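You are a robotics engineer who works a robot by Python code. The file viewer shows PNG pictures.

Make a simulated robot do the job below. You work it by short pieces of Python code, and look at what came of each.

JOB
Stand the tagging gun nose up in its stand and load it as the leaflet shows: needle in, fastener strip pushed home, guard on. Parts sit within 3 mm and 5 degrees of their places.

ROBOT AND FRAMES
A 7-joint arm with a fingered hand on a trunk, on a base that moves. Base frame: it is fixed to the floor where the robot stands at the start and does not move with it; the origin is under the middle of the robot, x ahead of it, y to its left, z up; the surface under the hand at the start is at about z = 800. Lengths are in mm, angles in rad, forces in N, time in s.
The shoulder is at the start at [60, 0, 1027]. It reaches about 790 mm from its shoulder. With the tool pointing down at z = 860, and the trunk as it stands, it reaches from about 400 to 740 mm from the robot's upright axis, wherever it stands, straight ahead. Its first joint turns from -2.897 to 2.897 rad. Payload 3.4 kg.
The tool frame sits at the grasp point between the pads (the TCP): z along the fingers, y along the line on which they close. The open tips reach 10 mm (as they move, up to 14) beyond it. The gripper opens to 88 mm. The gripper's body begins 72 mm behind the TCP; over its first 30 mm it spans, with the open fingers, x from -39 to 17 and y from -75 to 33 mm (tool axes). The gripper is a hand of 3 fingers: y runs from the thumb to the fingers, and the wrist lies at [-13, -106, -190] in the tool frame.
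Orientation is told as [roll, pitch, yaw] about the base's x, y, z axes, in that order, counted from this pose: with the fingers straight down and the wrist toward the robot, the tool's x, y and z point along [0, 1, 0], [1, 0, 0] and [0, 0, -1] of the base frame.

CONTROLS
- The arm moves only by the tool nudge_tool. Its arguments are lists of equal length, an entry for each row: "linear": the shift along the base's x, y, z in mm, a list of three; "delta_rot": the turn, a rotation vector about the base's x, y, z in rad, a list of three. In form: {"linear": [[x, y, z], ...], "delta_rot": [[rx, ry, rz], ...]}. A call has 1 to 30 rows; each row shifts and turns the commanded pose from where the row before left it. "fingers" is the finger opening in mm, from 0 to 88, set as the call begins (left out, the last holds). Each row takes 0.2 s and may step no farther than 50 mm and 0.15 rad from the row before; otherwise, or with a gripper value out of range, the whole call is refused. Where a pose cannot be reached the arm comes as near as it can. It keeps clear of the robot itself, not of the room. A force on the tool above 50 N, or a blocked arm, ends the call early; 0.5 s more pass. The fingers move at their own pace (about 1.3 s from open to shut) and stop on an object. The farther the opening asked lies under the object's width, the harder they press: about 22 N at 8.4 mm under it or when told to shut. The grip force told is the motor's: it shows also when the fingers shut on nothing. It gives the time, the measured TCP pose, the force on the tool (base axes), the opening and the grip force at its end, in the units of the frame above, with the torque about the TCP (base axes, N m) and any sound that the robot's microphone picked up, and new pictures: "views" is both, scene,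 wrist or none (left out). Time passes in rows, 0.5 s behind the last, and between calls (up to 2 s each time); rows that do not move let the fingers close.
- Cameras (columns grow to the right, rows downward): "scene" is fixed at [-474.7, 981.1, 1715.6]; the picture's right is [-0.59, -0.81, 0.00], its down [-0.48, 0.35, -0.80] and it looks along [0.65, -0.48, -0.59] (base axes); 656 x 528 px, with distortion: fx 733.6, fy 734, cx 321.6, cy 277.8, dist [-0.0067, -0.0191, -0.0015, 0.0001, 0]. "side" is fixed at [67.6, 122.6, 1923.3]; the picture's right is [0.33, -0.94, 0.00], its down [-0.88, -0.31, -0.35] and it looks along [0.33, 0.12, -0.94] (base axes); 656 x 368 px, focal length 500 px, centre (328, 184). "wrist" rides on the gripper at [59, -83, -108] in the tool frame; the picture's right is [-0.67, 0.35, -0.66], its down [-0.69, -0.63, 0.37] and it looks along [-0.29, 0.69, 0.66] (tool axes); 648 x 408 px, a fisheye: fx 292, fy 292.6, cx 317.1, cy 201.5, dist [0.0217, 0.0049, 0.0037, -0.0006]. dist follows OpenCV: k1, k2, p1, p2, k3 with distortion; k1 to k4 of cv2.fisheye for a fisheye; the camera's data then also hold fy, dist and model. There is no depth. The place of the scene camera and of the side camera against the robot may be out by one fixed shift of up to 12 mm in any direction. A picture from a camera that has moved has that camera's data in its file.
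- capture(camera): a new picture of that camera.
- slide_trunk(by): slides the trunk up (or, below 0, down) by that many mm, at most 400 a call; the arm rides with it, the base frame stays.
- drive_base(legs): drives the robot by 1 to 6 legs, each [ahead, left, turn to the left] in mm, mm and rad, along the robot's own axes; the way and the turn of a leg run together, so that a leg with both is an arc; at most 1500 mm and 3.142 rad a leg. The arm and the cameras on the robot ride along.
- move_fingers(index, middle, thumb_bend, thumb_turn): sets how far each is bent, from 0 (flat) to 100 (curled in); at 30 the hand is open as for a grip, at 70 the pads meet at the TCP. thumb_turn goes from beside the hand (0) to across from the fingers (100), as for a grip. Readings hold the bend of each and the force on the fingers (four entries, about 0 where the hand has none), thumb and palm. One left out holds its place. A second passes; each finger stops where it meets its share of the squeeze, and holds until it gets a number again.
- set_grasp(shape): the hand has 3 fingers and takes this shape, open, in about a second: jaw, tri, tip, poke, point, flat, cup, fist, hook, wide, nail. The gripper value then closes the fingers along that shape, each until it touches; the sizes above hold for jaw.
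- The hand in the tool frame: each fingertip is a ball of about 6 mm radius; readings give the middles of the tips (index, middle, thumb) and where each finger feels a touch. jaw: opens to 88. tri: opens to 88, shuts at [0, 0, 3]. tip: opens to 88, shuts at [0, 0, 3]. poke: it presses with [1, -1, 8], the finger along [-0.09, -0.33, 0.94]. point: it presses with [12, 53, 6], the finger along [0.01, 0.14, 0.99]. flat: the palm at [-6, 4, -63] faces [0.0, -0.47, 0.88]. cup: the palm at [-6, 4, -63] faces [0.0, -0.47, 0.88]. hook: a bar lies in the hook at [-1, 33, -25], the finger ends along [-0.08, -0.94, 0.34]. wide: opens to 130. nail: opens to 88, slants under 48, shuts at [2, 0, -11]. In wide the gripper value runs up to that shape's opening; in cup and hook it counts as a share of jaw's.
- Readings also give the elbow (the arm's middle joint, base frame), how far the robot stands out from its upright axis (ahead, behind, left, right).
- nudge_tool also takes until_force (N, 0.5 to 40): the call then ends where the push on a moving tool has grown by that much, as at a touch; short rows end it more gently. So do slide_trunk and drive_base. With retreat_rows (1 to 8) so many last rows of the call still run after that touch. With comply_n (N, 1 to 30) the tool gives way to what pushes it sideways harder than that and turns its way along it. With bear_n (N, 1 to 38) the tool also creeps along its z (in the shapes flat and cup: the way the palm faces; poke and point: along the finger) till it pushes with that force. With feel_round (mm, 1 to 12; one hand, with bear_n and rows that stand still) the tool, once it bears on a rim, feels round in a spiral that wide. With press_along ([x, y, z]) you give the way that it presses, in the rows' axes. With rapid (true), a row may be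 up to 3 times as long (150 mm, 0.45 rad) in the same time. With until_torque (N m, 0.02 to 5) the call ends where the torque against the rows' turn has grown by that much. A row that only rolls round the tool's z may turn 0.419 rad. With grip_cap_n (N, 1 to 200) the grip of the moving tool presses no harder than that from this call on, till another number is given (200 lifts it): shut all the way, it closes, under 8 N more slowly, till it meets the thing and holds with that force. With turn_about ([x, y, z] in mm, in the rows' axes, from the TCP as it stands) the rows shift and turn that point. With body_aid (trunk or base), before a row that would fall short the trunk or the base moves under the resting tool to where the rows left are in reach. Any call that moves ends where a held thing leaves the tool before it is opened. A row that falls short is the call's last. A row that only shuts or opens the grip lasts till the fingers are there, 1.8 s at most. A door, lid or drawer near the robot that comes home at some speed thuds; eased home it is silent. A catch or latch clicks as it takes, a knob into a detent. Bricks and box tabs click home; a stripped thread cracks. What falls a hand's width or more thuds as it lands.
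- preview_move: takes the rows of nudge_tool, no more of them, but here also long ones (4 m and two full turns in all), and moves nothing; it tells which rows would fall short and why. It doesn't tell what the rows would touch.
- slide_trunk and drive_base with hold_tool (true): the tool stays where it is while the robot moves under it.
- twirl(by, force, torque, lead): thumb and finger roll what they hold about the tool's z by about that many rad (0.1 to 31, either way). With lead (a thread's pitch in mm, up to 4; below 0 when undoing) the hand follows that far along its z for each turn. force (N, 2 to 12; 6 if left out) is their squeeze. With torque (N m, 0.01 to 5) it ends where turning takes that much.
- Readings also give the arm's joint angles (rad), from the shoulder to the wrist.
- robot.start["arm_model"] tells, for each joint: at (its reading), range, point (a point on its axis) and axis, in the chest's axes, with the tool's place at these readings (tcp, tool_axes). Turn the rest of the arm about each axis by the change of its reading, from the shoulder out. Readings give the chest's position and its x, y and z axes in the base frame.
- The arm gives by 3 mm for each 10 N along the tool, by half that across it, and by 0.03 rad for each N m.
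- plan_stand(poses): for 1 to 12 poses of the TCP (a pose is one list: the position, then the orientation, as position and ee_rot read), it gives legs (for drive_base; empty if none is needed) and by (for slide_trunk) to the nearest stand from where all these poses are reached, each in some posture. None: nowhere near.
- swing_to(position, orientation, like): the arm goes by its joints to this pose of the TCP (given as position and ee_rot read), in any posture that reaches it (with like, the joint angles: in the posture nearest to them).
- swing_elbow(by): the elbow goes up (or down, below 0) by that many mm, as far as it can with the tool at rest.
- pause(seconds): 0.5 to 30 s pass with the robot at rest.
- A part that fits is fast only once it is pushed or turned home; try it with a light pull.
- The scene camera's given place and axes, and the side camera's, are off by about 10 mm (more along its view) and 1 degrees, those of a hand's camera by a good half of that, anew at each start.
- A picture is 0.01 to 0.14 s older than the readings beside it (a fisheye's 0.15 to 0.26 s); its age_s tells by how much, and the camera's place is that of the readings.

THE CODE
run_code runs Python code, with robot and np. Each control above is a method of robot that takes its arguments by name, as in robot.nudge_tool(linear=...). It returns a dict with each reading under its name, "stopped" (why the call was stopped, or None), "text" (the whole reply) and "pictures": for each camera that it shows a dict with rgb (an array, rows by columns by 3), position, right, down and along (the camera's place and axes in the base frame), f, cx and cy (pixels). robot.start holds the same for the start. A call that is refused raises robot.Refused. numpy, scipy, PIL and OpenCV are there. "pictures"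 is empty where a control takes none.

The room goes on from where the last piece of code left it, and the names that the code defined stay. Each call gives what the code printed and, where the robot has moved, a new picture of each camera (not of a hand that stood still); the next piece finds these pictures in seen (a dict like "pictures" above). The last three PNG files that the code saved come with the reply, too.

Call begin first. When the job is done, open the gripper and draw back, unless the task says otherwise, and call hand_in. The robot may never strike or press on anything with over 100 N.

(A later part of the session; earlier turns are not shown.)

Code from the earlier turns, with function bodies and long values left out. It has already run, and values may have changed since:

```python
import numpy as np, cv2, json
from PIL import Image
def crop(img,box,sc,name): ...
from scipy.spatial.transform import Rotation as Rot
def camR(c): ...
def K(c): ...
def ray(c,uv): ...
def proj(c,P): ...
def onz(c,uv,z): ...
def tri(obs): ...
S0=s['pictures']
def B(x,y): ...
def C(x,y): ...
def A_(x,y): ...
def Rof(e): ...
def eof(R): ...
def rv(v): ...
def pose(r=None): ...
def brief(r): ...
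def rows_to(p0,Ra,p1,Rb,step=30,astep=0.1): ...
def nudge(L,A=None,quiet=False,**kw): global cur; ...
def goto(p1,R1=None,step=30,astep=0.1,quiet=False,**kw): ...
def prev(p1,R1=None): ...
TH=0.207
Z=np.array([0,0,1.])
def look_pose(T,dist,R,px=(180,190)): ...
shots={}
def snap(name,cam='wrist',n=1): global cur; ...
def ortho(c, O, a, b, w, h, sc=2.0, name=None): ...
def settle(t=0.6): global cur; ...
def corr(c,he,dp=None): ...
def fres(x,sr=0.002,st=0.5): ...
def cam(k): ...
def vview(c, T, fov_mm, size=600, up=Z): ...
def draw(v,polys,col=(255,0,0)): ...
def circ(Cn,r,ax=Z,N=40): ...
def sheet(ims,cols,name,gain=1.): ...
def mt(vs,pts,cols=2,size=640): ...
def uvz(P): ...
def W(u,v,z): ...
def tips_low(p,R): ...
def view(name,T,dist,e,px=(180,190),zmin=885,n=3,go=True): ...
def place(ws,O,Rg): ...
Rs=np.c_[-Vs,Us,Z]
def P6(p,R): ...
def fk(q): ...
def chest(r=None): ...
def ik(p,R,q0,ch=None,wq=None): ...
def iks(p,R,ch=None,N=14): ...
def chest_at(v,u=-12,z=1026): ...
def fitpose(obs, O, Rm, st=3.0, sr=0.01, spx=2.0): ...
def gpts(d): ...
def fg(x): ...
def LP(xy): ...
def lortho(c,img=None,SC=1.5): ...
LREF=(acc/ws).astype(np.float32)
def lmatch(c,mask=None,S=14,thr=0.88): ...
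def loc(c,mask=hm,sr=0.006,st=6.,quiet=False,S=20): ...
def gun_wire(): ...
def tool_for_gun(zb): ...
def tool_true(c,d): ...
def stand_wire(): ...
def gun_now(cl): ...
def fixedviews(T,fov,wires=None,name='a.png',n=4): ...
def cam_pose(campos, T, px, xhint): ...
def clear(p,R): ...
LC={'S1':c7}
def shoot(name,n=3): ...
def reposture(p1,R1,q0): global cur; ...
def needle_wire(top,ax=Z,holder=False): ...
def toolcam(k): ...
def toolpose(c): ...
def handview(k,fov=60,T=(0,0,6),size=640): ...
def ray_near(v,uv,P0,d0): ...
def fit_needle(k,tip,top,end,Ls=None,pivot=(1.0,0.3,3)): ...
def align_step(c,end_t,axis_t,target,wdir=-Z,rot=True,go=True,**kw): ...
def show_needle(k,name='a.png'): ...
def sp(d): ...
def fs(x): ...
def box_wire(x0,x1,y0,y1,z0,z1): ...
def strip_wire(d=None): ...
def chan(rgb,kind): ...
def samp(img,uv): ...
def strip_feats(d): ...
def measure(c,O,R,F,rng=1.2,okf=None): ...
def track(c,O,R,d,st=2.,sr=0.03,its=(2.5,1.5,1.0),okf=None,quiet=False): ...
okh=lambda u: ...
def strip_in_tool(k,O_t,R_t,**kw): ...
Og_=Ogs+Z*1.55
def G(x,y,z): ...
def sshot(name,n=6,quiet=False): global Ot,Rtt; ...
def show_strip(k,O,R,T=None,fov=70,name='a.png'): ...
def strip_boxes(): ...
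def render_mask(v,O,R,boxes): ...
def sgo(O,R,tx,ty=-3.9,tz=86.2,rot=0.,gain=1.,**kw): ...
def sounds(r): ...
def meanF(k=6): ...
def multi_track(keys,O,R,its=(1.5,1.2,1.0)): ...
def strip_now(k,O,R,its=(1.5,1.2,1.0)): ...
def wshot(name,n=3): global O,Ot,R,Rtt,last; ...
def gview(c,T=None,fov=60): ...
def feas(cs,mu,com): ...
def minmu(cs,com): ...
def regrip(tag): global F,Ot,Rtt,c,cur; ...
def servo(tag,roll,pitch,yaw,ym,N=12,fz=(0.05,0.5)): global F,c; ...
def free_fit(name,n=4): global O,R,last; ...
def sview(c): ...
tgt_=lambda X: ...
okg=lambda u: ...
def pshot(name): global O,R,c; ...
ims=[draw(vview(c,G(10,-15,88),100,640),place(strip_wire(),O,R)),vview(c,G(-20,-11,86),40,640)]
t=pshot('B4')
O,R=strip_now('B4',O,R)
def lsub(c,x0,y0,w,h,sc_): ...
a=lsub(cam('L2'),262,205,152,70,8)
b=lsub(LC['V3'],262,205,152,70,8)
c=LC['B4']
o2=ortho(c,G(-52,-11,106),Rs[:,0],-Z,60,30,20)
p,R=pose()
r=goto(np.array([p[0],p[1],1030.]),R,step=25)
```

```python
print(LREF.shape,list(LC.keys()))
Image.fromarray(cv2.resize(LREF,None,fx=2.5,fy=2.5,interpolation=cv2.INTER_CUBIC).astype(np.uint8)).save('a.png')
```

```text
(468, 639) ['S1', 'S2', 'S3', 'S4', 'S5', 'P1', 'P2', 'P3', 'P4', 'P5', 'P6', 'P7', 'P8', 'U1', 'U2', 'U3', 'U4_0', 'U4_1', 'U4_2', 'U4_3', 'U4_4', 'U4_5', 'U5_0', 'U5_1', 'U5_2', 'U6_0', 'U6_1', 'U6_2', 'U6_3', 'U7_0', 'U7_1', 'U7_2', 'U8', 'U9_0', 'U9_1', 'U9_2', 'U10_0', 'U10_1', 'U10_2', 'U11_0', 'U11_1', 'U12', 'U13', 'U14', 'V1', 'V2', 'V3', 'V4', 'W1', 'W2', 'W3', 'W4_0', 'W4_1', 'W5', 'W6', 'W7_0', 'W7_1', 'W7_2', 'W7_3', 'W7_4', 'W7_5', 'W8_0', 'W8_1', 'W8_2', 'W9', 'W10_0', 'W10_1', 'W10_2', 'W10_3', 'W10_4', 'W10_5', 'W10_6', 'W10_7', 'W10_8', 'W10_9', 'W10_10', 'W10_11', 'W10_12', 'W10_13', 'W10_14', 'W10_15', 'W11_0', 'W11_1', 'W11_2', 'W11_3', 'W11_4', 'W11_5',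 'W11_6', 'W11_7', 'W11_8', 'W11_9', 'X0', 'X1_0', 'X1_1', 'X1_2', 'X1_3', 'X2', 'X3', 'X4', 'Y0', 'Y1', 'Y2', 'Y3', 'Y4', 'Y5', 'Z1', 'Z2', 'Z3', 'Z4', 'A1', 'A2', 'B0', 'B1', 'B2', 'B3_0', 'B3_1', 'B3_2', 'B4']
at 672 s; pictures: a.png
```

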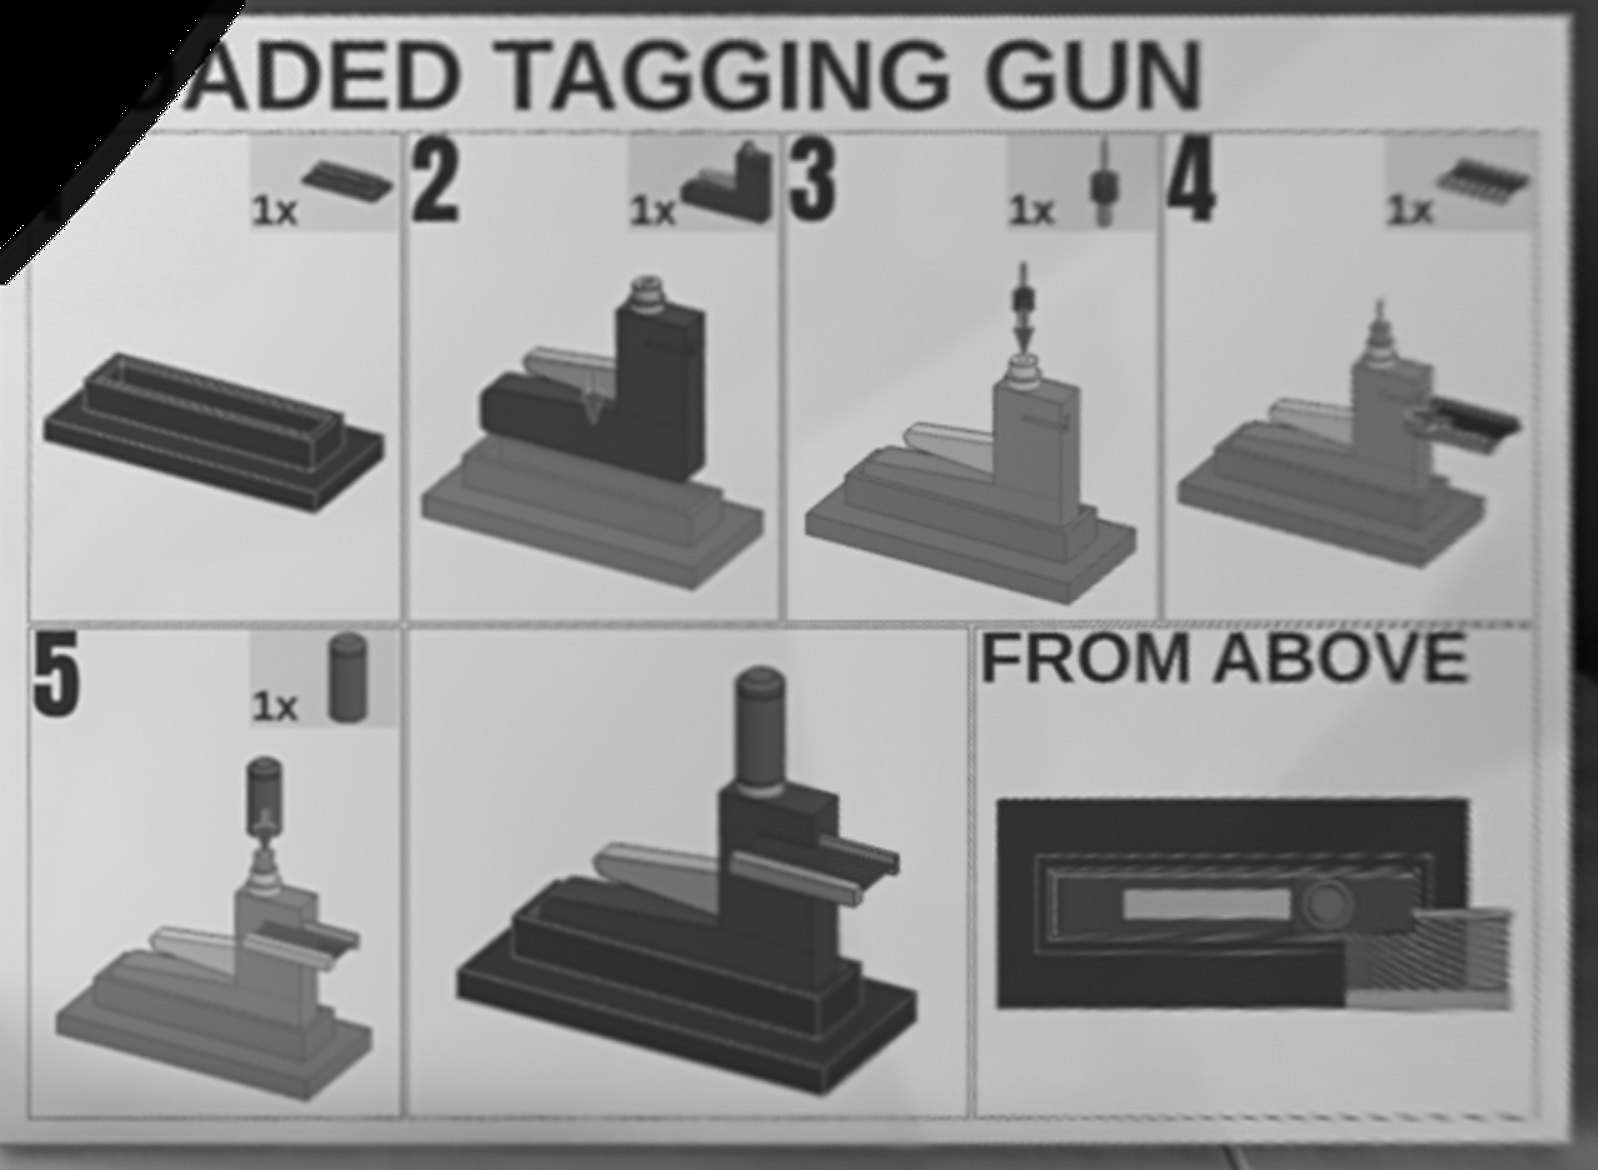

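```python
cur=robot.set_grasp(shape='tri'); brief(cur)
nudge([[0,0,0]]*3,fingers=34)
Rn3=Rof([0,0,TH-0.2])
pH=G(-33.7,0,175)
print(uvz(pH)); prev(pH,Rn3)
```

```text
t 672.6 p [532.0, -115.2, 1031.9] e [-0.008, 0.0, 0.185] F [0.2, 0.5, -0.1] M [0.01, 0.03, 0.0] w 78.6 g 0.0 stop None
t 674.4 p [532.0, -115.2, 1032.0] e [-0.008, 0.0, 0.185] F [-1.0, -0.3, 0.0] M [0.0, 0.0, 0.01] w 34.6 g 0.0 stop None
[ 504.4  -127.99  987.55]
every row is in reach
fingertips at the last pose, as now bent (base frame): [[543.0, -15.0, 984.0], [543.0, -29.0, 984.0], [496.0, -23.0, 984.0]]
at 674 s; pictures: scene, wrist, side
```

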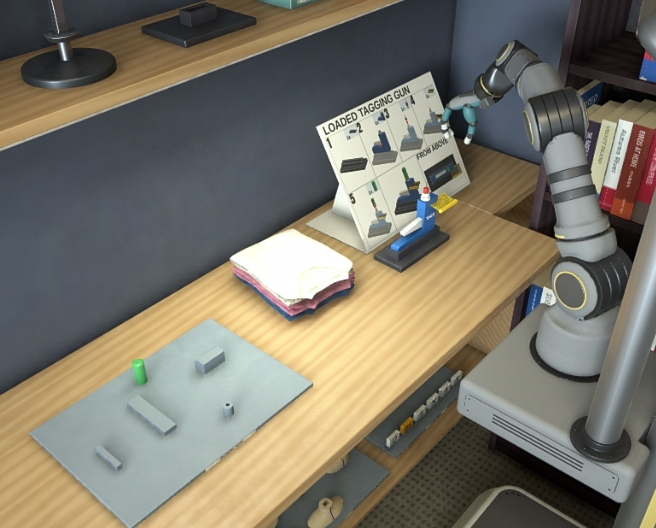

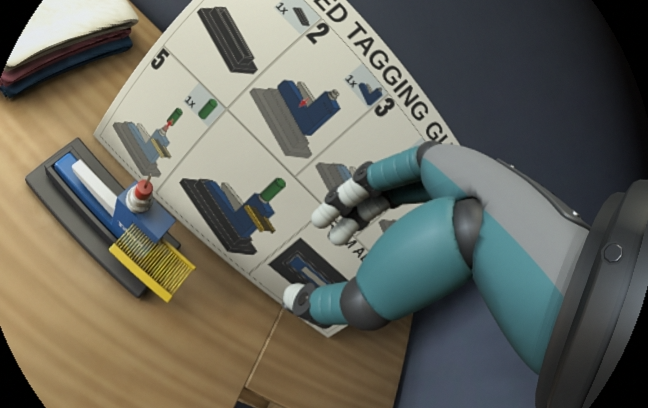

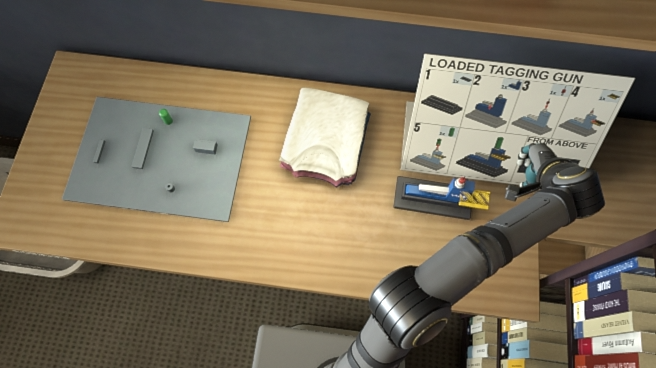

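```python
goto(G(-5,0,190),Rof([0,0,TH+0.15]),step=20); c1=shoot('C1',4)
goto(G(-70,10,178),Rof([0,0,TH-0.3]),step=20); c2=shoot('C2',4)
goto(G(-33.7,0,165),Rn3,step=15); c3=shoot('C3',4)
vs=[vview(LC[k],G(-33.7,0,125),60,640) for k in ('C1','C2','C3')]
print(list(shots['P8'].keys()))
vs.append(vview(LC['P8'],G(-32,0,125),60,640))
sheet(vs,2,'a.png',1.1)
```

```text
t 675.8 p [526.4, -51.0, 1004.5] e [0.006, 0.001, 0.355] F [-0.1, -1.2, 0.1] M [0.0, 0.0, 0.0] w 34.6 g 0.2 stop None
loc n 53 med px 0.04 rot mrad [ 0.98 -1.11  1.97] shift [-0.45  0.71  0.56] sd [0.19 0.13 0.23]
t 677.8 p [520.1, 16.7, 987.7] e [-0.003, -0.01, -0.097] F [0.4, 0.2, -0.4] M [-0.03, -0.02, 0.03] w 34.6 g 0.0 stop None
loc n 47 med px 0.03 rot mrad [ 1.11 -1.01 -0.88] shift [-0.28  0.09 -0.29] sd [0.15 0.26 0.17]
t 679.6 p [522.0, -24.8, 977.9] e [0.003, -0.002, 0.01] F [0.4, 0.2, -0.1] M [0.0, -0.01, -0.03] w 34.6 g 0.0 stop None
loc n 50 med px 0.02 rot mrad [-0.96 -0.15  1.12] shift [ 0.11 -0.39 -0.01] sd [0.12 0.24 0.17]
['position', 'right', 'down', 'along', 'f', 'cx', 'cy', 'fy', 'dist', 'model', 'age_s', 'rgb', 'tool']
at 680 s; pictures: scene, wrist, side, a.png
```

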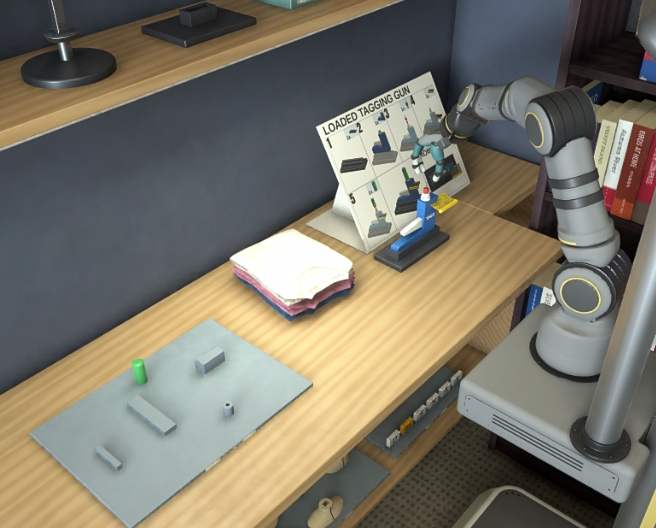

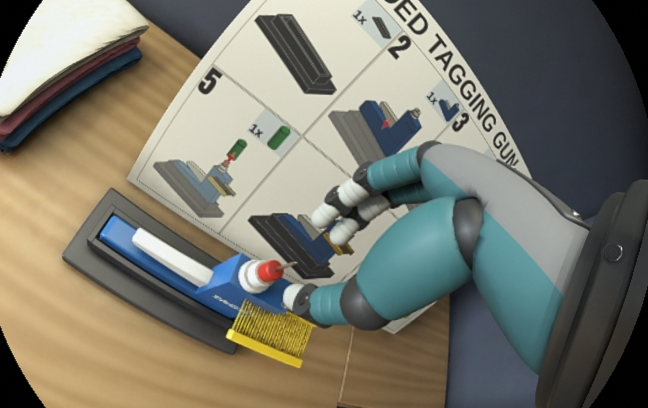

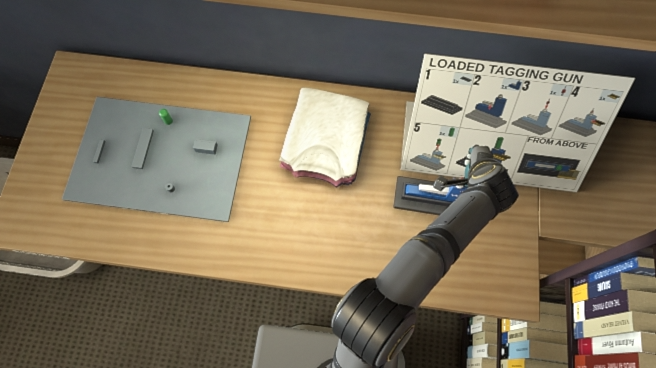

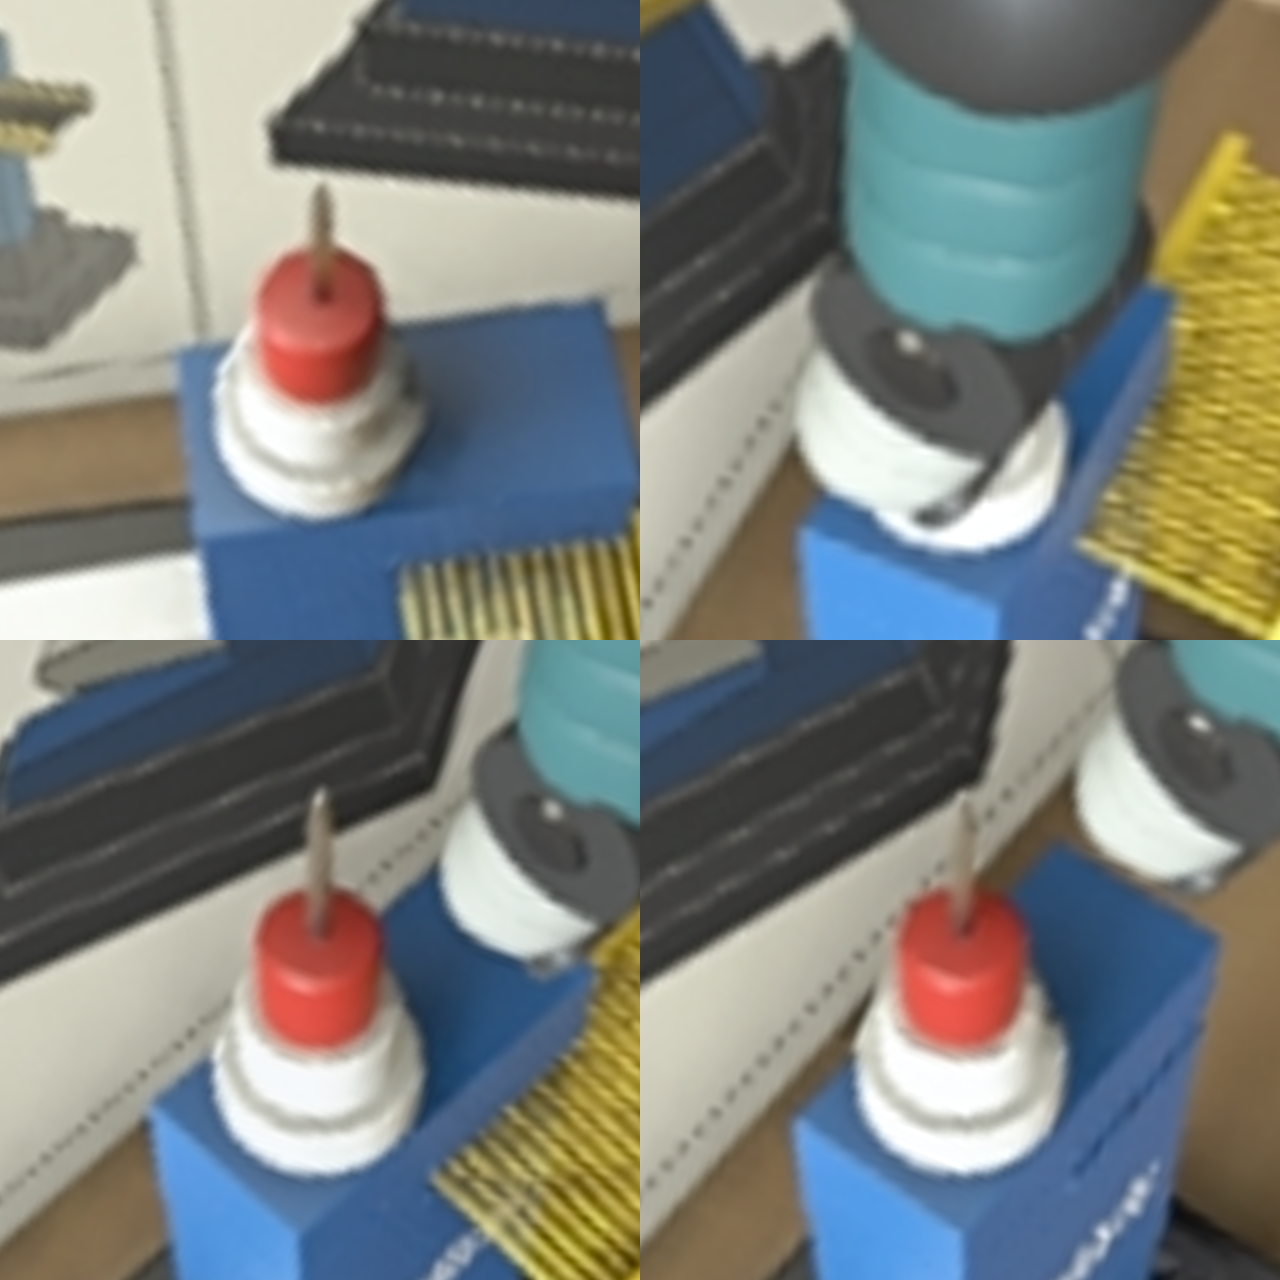

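```python
def servo_to(pw,Rw,name,tol=0.5,N=4,mask=None,**kw):
    for i in range(N):
        settle(); snap(name,n=2); c,_=loc(cam(name),quiet=True,**({} if mask is None else dict(mask=mask))); LC[name]=c; pt,Rt=toolpose(c)
        d=pw-pt; w_=Rot.from_matrix(Rw@Rt.T).as_rotvec()
        print(' err',np.round(Rs.T@d,2),np.round(np.degrees(Rs.T@w_),2))
        if np.linalg.norm(d)<tol and np.linalg.norm(w_)<0.01: break
        n_=int(max(2,np.ceil(np.linalg.norm(d)/6),np.ceil(np.linalg.norm(w_)/0.02))); r=nudge([d/n_]*n_,[w_/n_]*n_,quiet=True,**kw)
        if r['stopped']: break
    return c
offt=Rn3@np.array([1.0,0.6,0])
servo_to(G(-33.7,0,140)-offt,Rn3,'C4',N=2,until_force=3)
servo_to(G(-33.7,0,128.3)-offt,Rn3,'C4',N=4,until_force=3)
c4=shoot('C4',4)
nudge([[0,0,0]]*4,fingers=18,quiet=True)
r=nudge([[0,0,0]]*8,fingers=0,grip_cap_n=7); print(r['finger forces'],r.get('touch'),r['mean force'],sounds(r))
c5=shoot('C5',4)
r=nudge([[0,0,0.5]]*4+[[0,0,0]]*6,until_force=5); print(r['finger forces'],r.get('mean force'),sounds(r))
c6=shoot('C6',4)
print([Rs.T@(toolpose(LC[k])[0]-Og_) for k in ('C4','C5','C6')])
vs=[vview(LC[k],G(-33.7,0,115),70,640) for k in ('C3','C4','C5','C6')]
for v in vs: draw(v,[circ(G(-33.7,0,102),10),circ(G(-33.7,0,129.5),6)],(0,255,0))
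sheet(vs,2,'a.png',1.1)
```

```text
err [ -1.5   -3.21 -24.84] [-0.05 -0.07 -0.27]
 err [ 1.48  0.32 -0.17] [ 0.01 -0.09  0.26]
 err [  0.53  -0.67 -11.61] [ 0.   -0.06 -0.23]
 err [-0.2   0.16 -0.14] [0.33 0.29 0.25]
loc n 45 med px 0.02 rot mrad [1.34 0.15 0.6 ] shift [0.06 0.34 0.12] sd [0.13 0.28 0.22]
t 690.4 p [520.3, -23.6, 942.0] e [-0.007, 0.006, 0.004] F [0.4, -1.2, 1.4] M [-0.02, 0.01, 0.02] w 4.8 g 5.8 stop None
[3.9, 3.0, 0.1, 0.0, 4.5, 0.0] [[5.2, 6.3, 3.5], [-3.6, 1.4, 9.4], [2.4, -5.7, 2.0]] [0.44, -0.97, 0.47] []
loc n 45 med px 0.02 rot mrad [1.42 0.05 0.73] shift [0.01 0.34 0.09] sd [0.13 0.28 0.22]
t 693.2 p [518.7, -22.4, 942.6] e [-0.007, 0.006, 0.004] F [0.2, 0.4, -0.8] M [0.03, 0.01, -0.01] w 4.7 g 2.8 stop None
[2.8, 0.2, 0.1, 0.0, 2.6, 0.0] [0.16, -0.05, -0.82] []
loc n 45 med px 0.02 rot mrad [ 0.15 -1.65  1.06] shift [0.38 1.09 0.58] sd [0.13 0.28 0.22]
[array([-32.64,  -0.89, 128.47]), array([-32.07,  -0.89, 128.71]), array([-32.6 ,  -1.65, 129.83])]
at 694 s; pictures: scene, wrist, side, a.png
```

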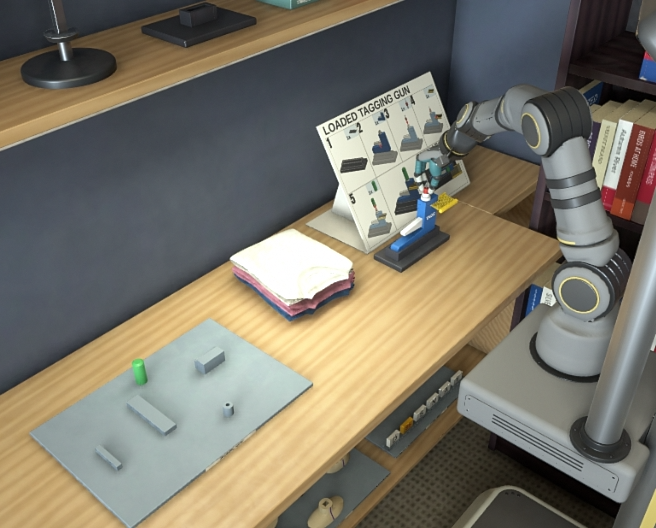

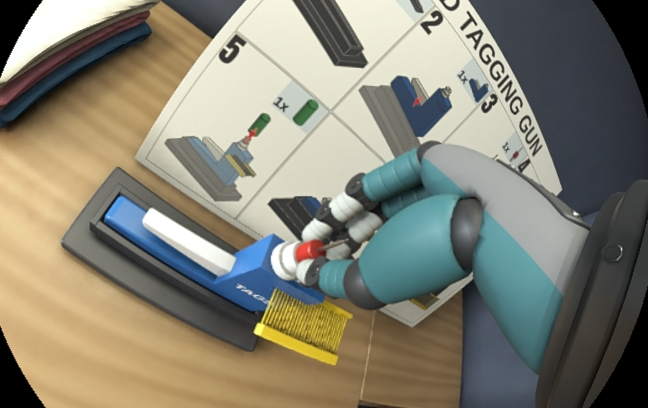

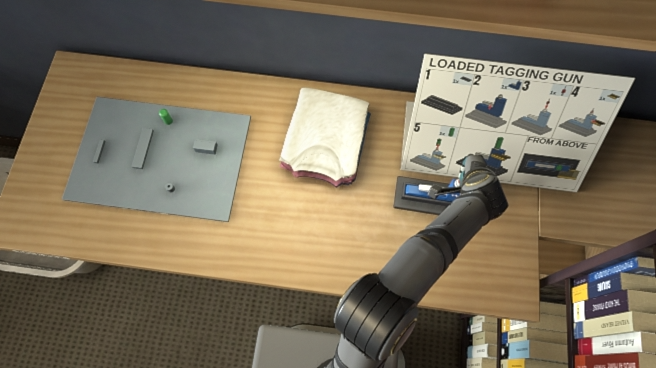

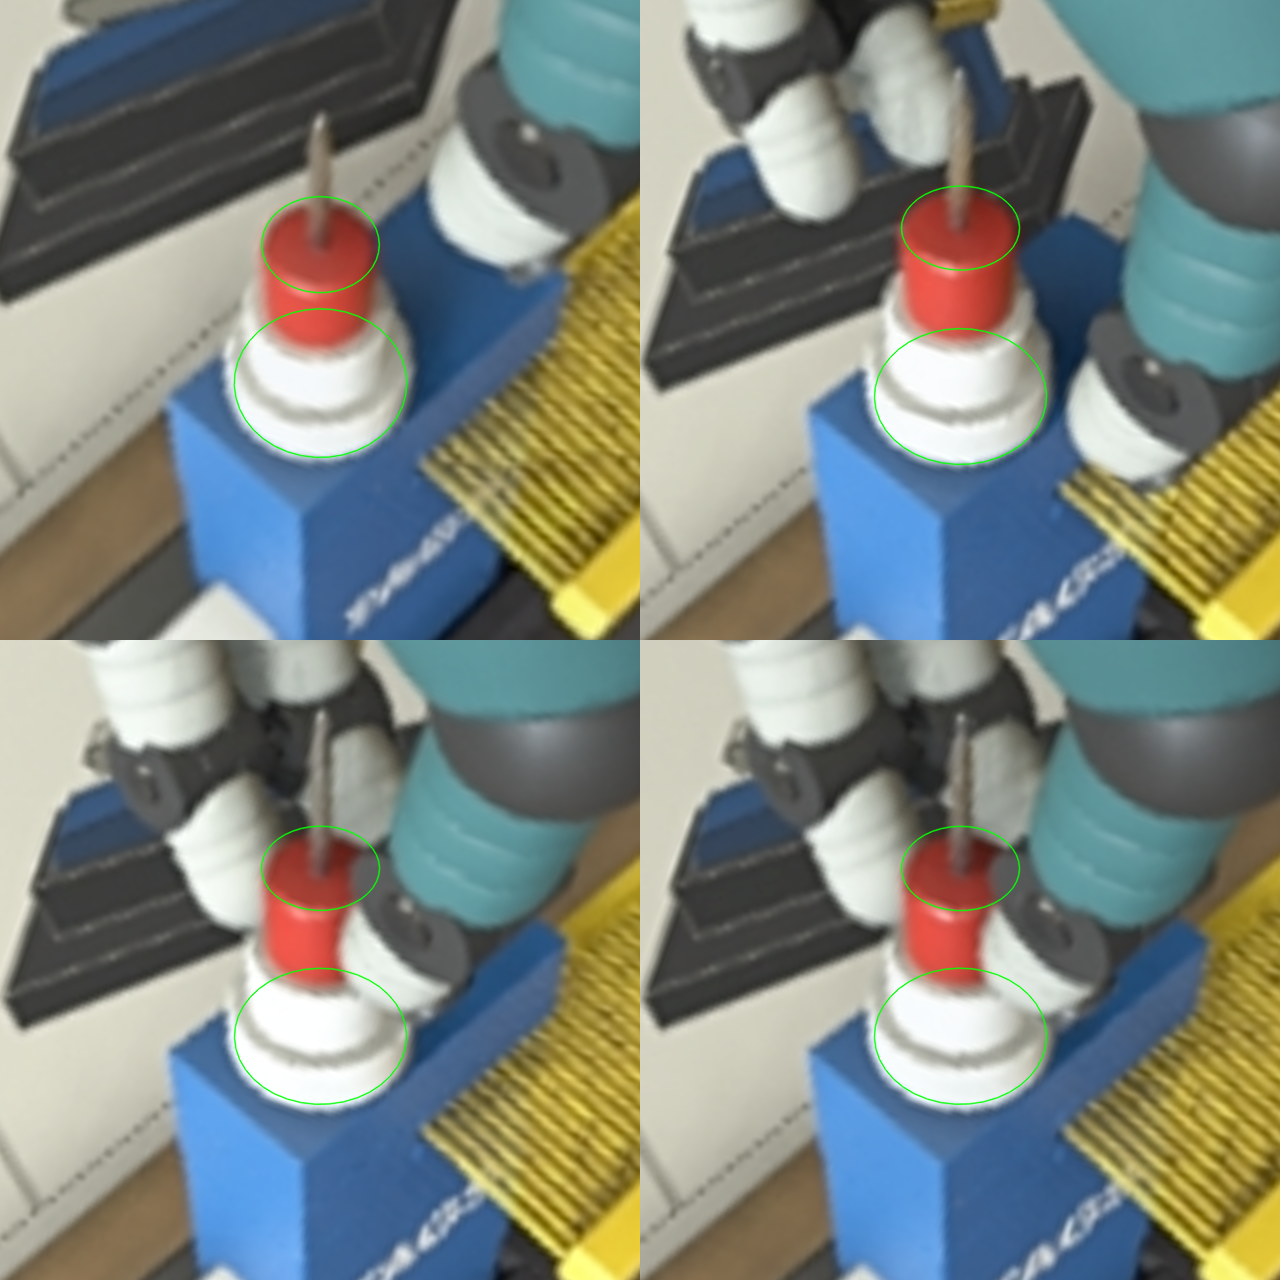

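```python
r=nudge([[0,0,0.4]]*4+[[0,0,0]]*8,until_force=5); print(r['finger forces'],r.get('touch'),r.get('mean force'),sounds(r))
c7=shoot('C7',4)
print([Rs.T@(toolpose(LC[k])[0]-Og_) for k in ('C5','C6','C7')])
vs=[vview(LC[k],G(-33.7,0,115),70,640) for k in ('C5','C7')]
for v in vs: draw(v,[circ(G(-33.7,0,102),10),circ(G(-33.7,0,129.5),6)],(0,255,0))
sheet(vs,2,'a.png',1.1)
```

```text
t 696.4 p [518.5, -22.2, 943.1] e [-0.007, 0.006, 0.004] F [0.8, -0.1, -1.8] M [-0.01, 0.02, -0.03] w 4.7 g 3.0 stop None
[2.7, 0.2, 0.2, 0.0, 2.5, 0.1] [[6.3, 6.7, 4.4], None, [2.1, -4.3, 3.0]] [0.08, -0.04, -1.04] []
loc n 45 med px 0.02 rot mrad [ 0.14 -1.46  0.93] shift [0.38 1.17 0.61] sd [0.13 0.28 0.22]
[array([-32.07,  -0.89, 128.71]), array([-32.6 ,  -1.65, 129.83]), array([-32.9 ,  -1.85, 130.35])]
at 697 s; pictures: scene, wrist, side, a.png
```

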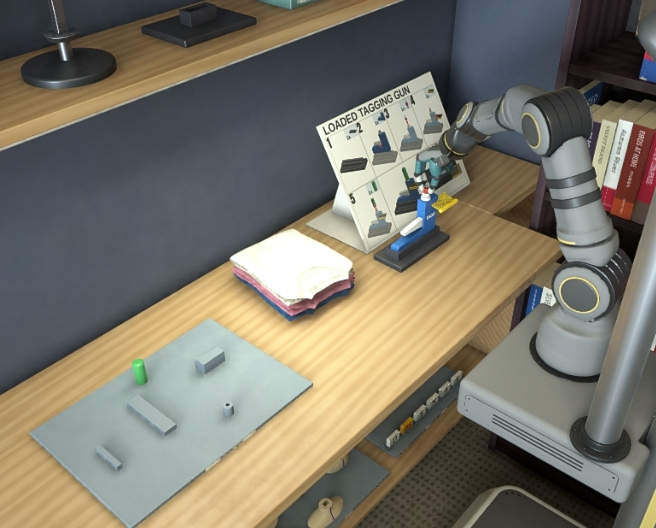

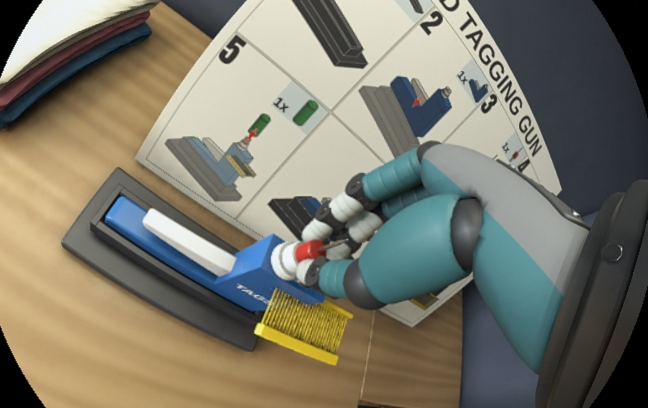

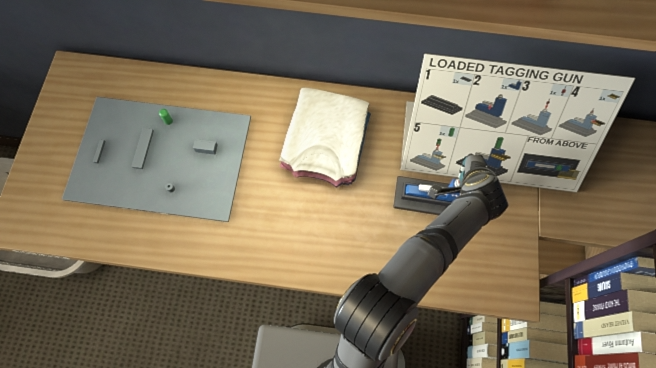

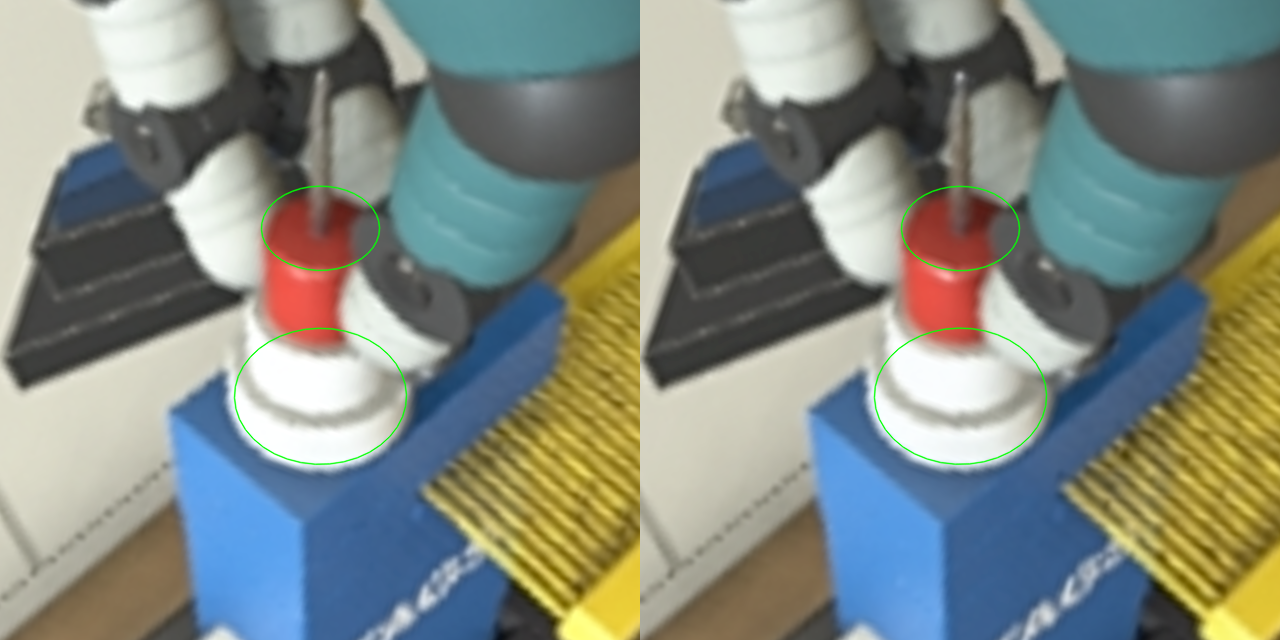

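```python
r=nudge([[0,0,0.6]]*5+[[0,0,0]]*8,until_force=5); print(r['finger forces'],r.get('touch'),r.get('mean force'),sounds(r))
c8=shoot('C8',4)
print([Rs.T@(toolpose(LC[k])[0]-Og_) for k in ('C5','C7','C8')])
vs=[vview(LC[k],G(-33.7,0,115),70,640) for k in ('C5','C8')]
for v in vs: draw(v,[circ(G(-33.7,0,102),10),circ(G(-33.7,0,129.5),6)],(0,255,0))
sheet(vs,2,'a.png',1.1)
```

```text
t 699.8 p [517.9, -23.2, 946.2] e [-0.007, 0.006, 0.004] F [-0.4, 0.2, -0.5] M [0.01, -0.01, -0.04] w 4.7 g 4.0 stop None
[2.7, 0.2, 0.0, 0.1, 2.6, 0.1] [[5.8, 7.0, 4.1], None, [1.8, -4.2, 3.5]] [-0.08, 0.28, -1.0] []
loc n 45 med px 0.02 rot mrad [-0.68 -1.    2.18] shift [-0.47  0.71  0.73] sd [0.13 0.29 0.22]
[array([-32.07,  -0.89, 128.71]), array([-32.9 ,  -1.85, 130.35]), array([-33.07,  -1.48, 133.95])]
at 700 s; pictures: scene, wrist, side, a.png
```

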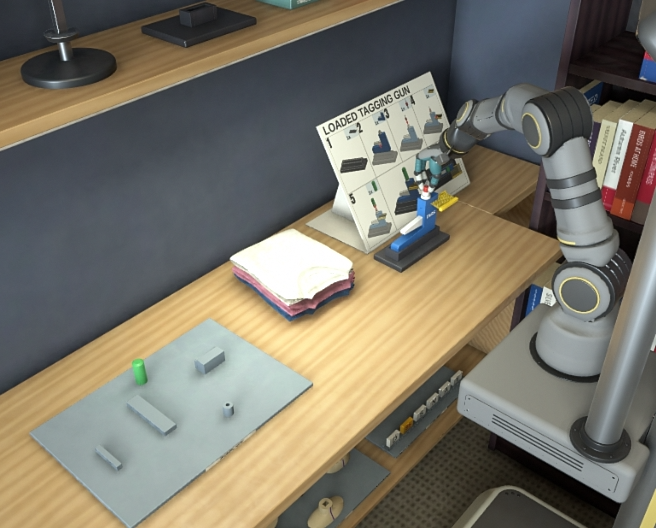

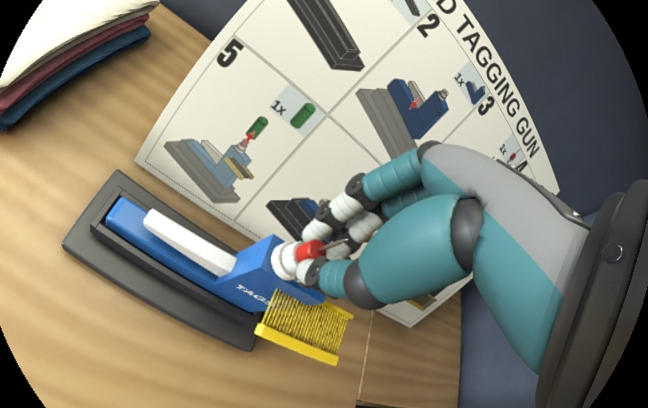

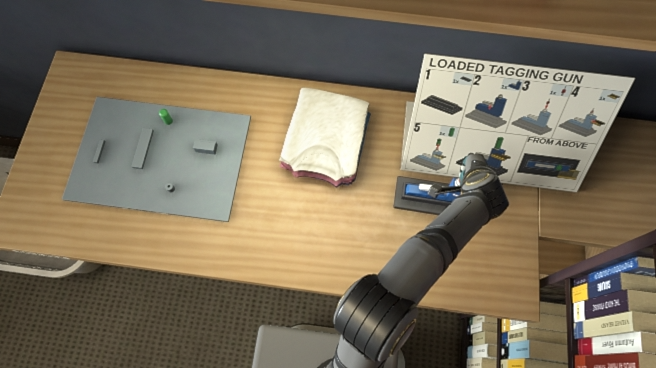

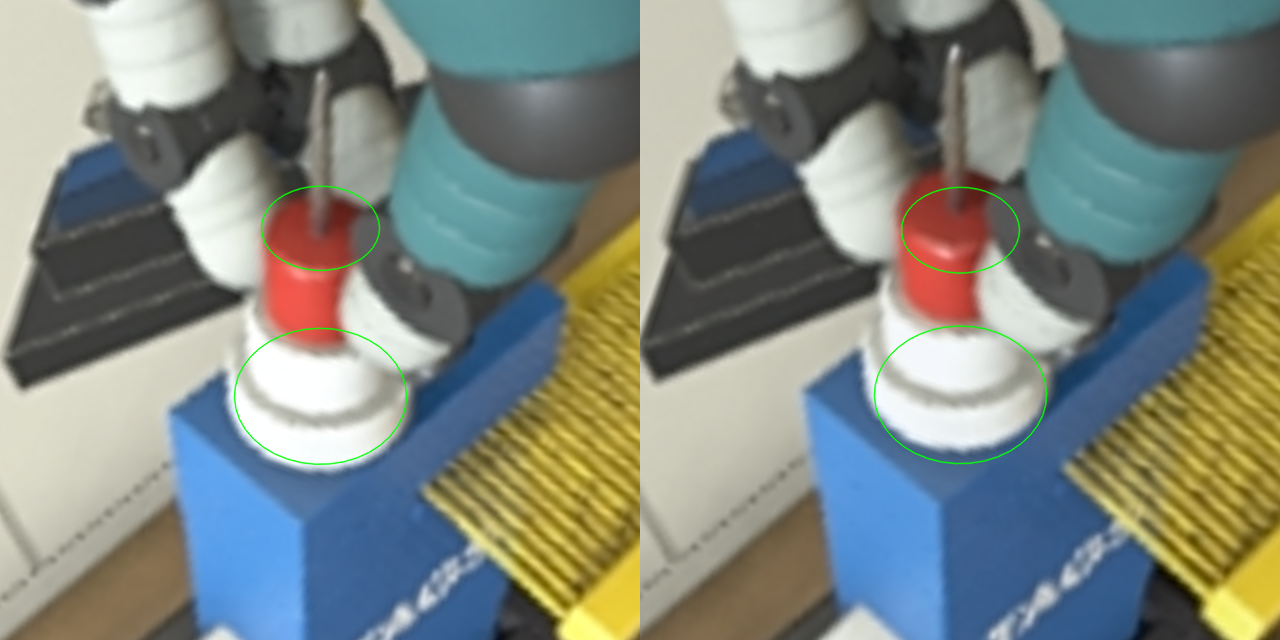

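```python
r=nudge([[0,0,-0.7]]*8+[[0,0,0]]*6,until_force=4); print(r['finger forces'],r.get('mean force'),sounds(r))
c=shoot('C9',2); print(Rs.T@(toolpose(c)[0]-Og_))
nudge([[0,0,0]]*6,fingers=34,quiet=True)
r=goto(pose()[0]+Z*45,step=10); c=shoot('C10',4)
vs=[vview(LC[k],G(-20,-5,105),90,640) for k in ('C3','C10')]
for v in vs: draw(v,[circ(G(-33.7,0,102),10),circ(G(-33.7,0,129.5),6)],(0,255,0))
sheet(vs,2,'a.png',1.1)
Image.fromarray(cv2.resize(S0['side']['rgb'][60:260,40:290],None,fx=5,fy=5,interpolation=cv2.INTER_CUBIC)).save('b.png')
sheet([shots[k] for k in ('T1','T2','T3','T5')],2,'c.png')
```

```text
t 703.4 p [518.1, -22.1, 942.7] e [-0.007, 0.006, 0.004] F [0.2, -0.8, 0.5] M [-0.02, -0.01, 0.02] w 4.7 g 4.6 stop None
[3.9, 0.3, 0.1, 0.0, 4.1, 0.0] [0.16, -0.68, 0.09] []
loc n 45 med px 0.02 rot mrad [-0.43 -0.95  0.65] shift [ 0.26  0.76 -0.09] sd [0.13 0.28 0.22]
[-32.71  -1.48 129.26]
t 707.9 p [518.9, -22.2, 986.0] e [-0.007, 0.006, 0.002] F [-0.2, -0.5, 0.2] M [0.0, 0.0, 0.02] w 33.6 g 0.0 stop None
loc n 54 med px 0.03 rot mrad [-0.83 -0.38  0.65] shift [-0.06  0.08  0.91] sd [0.13 0.25 0.17]
at 708 s; pictures: scene, wrist, side, a.png, b.png, c.png
```

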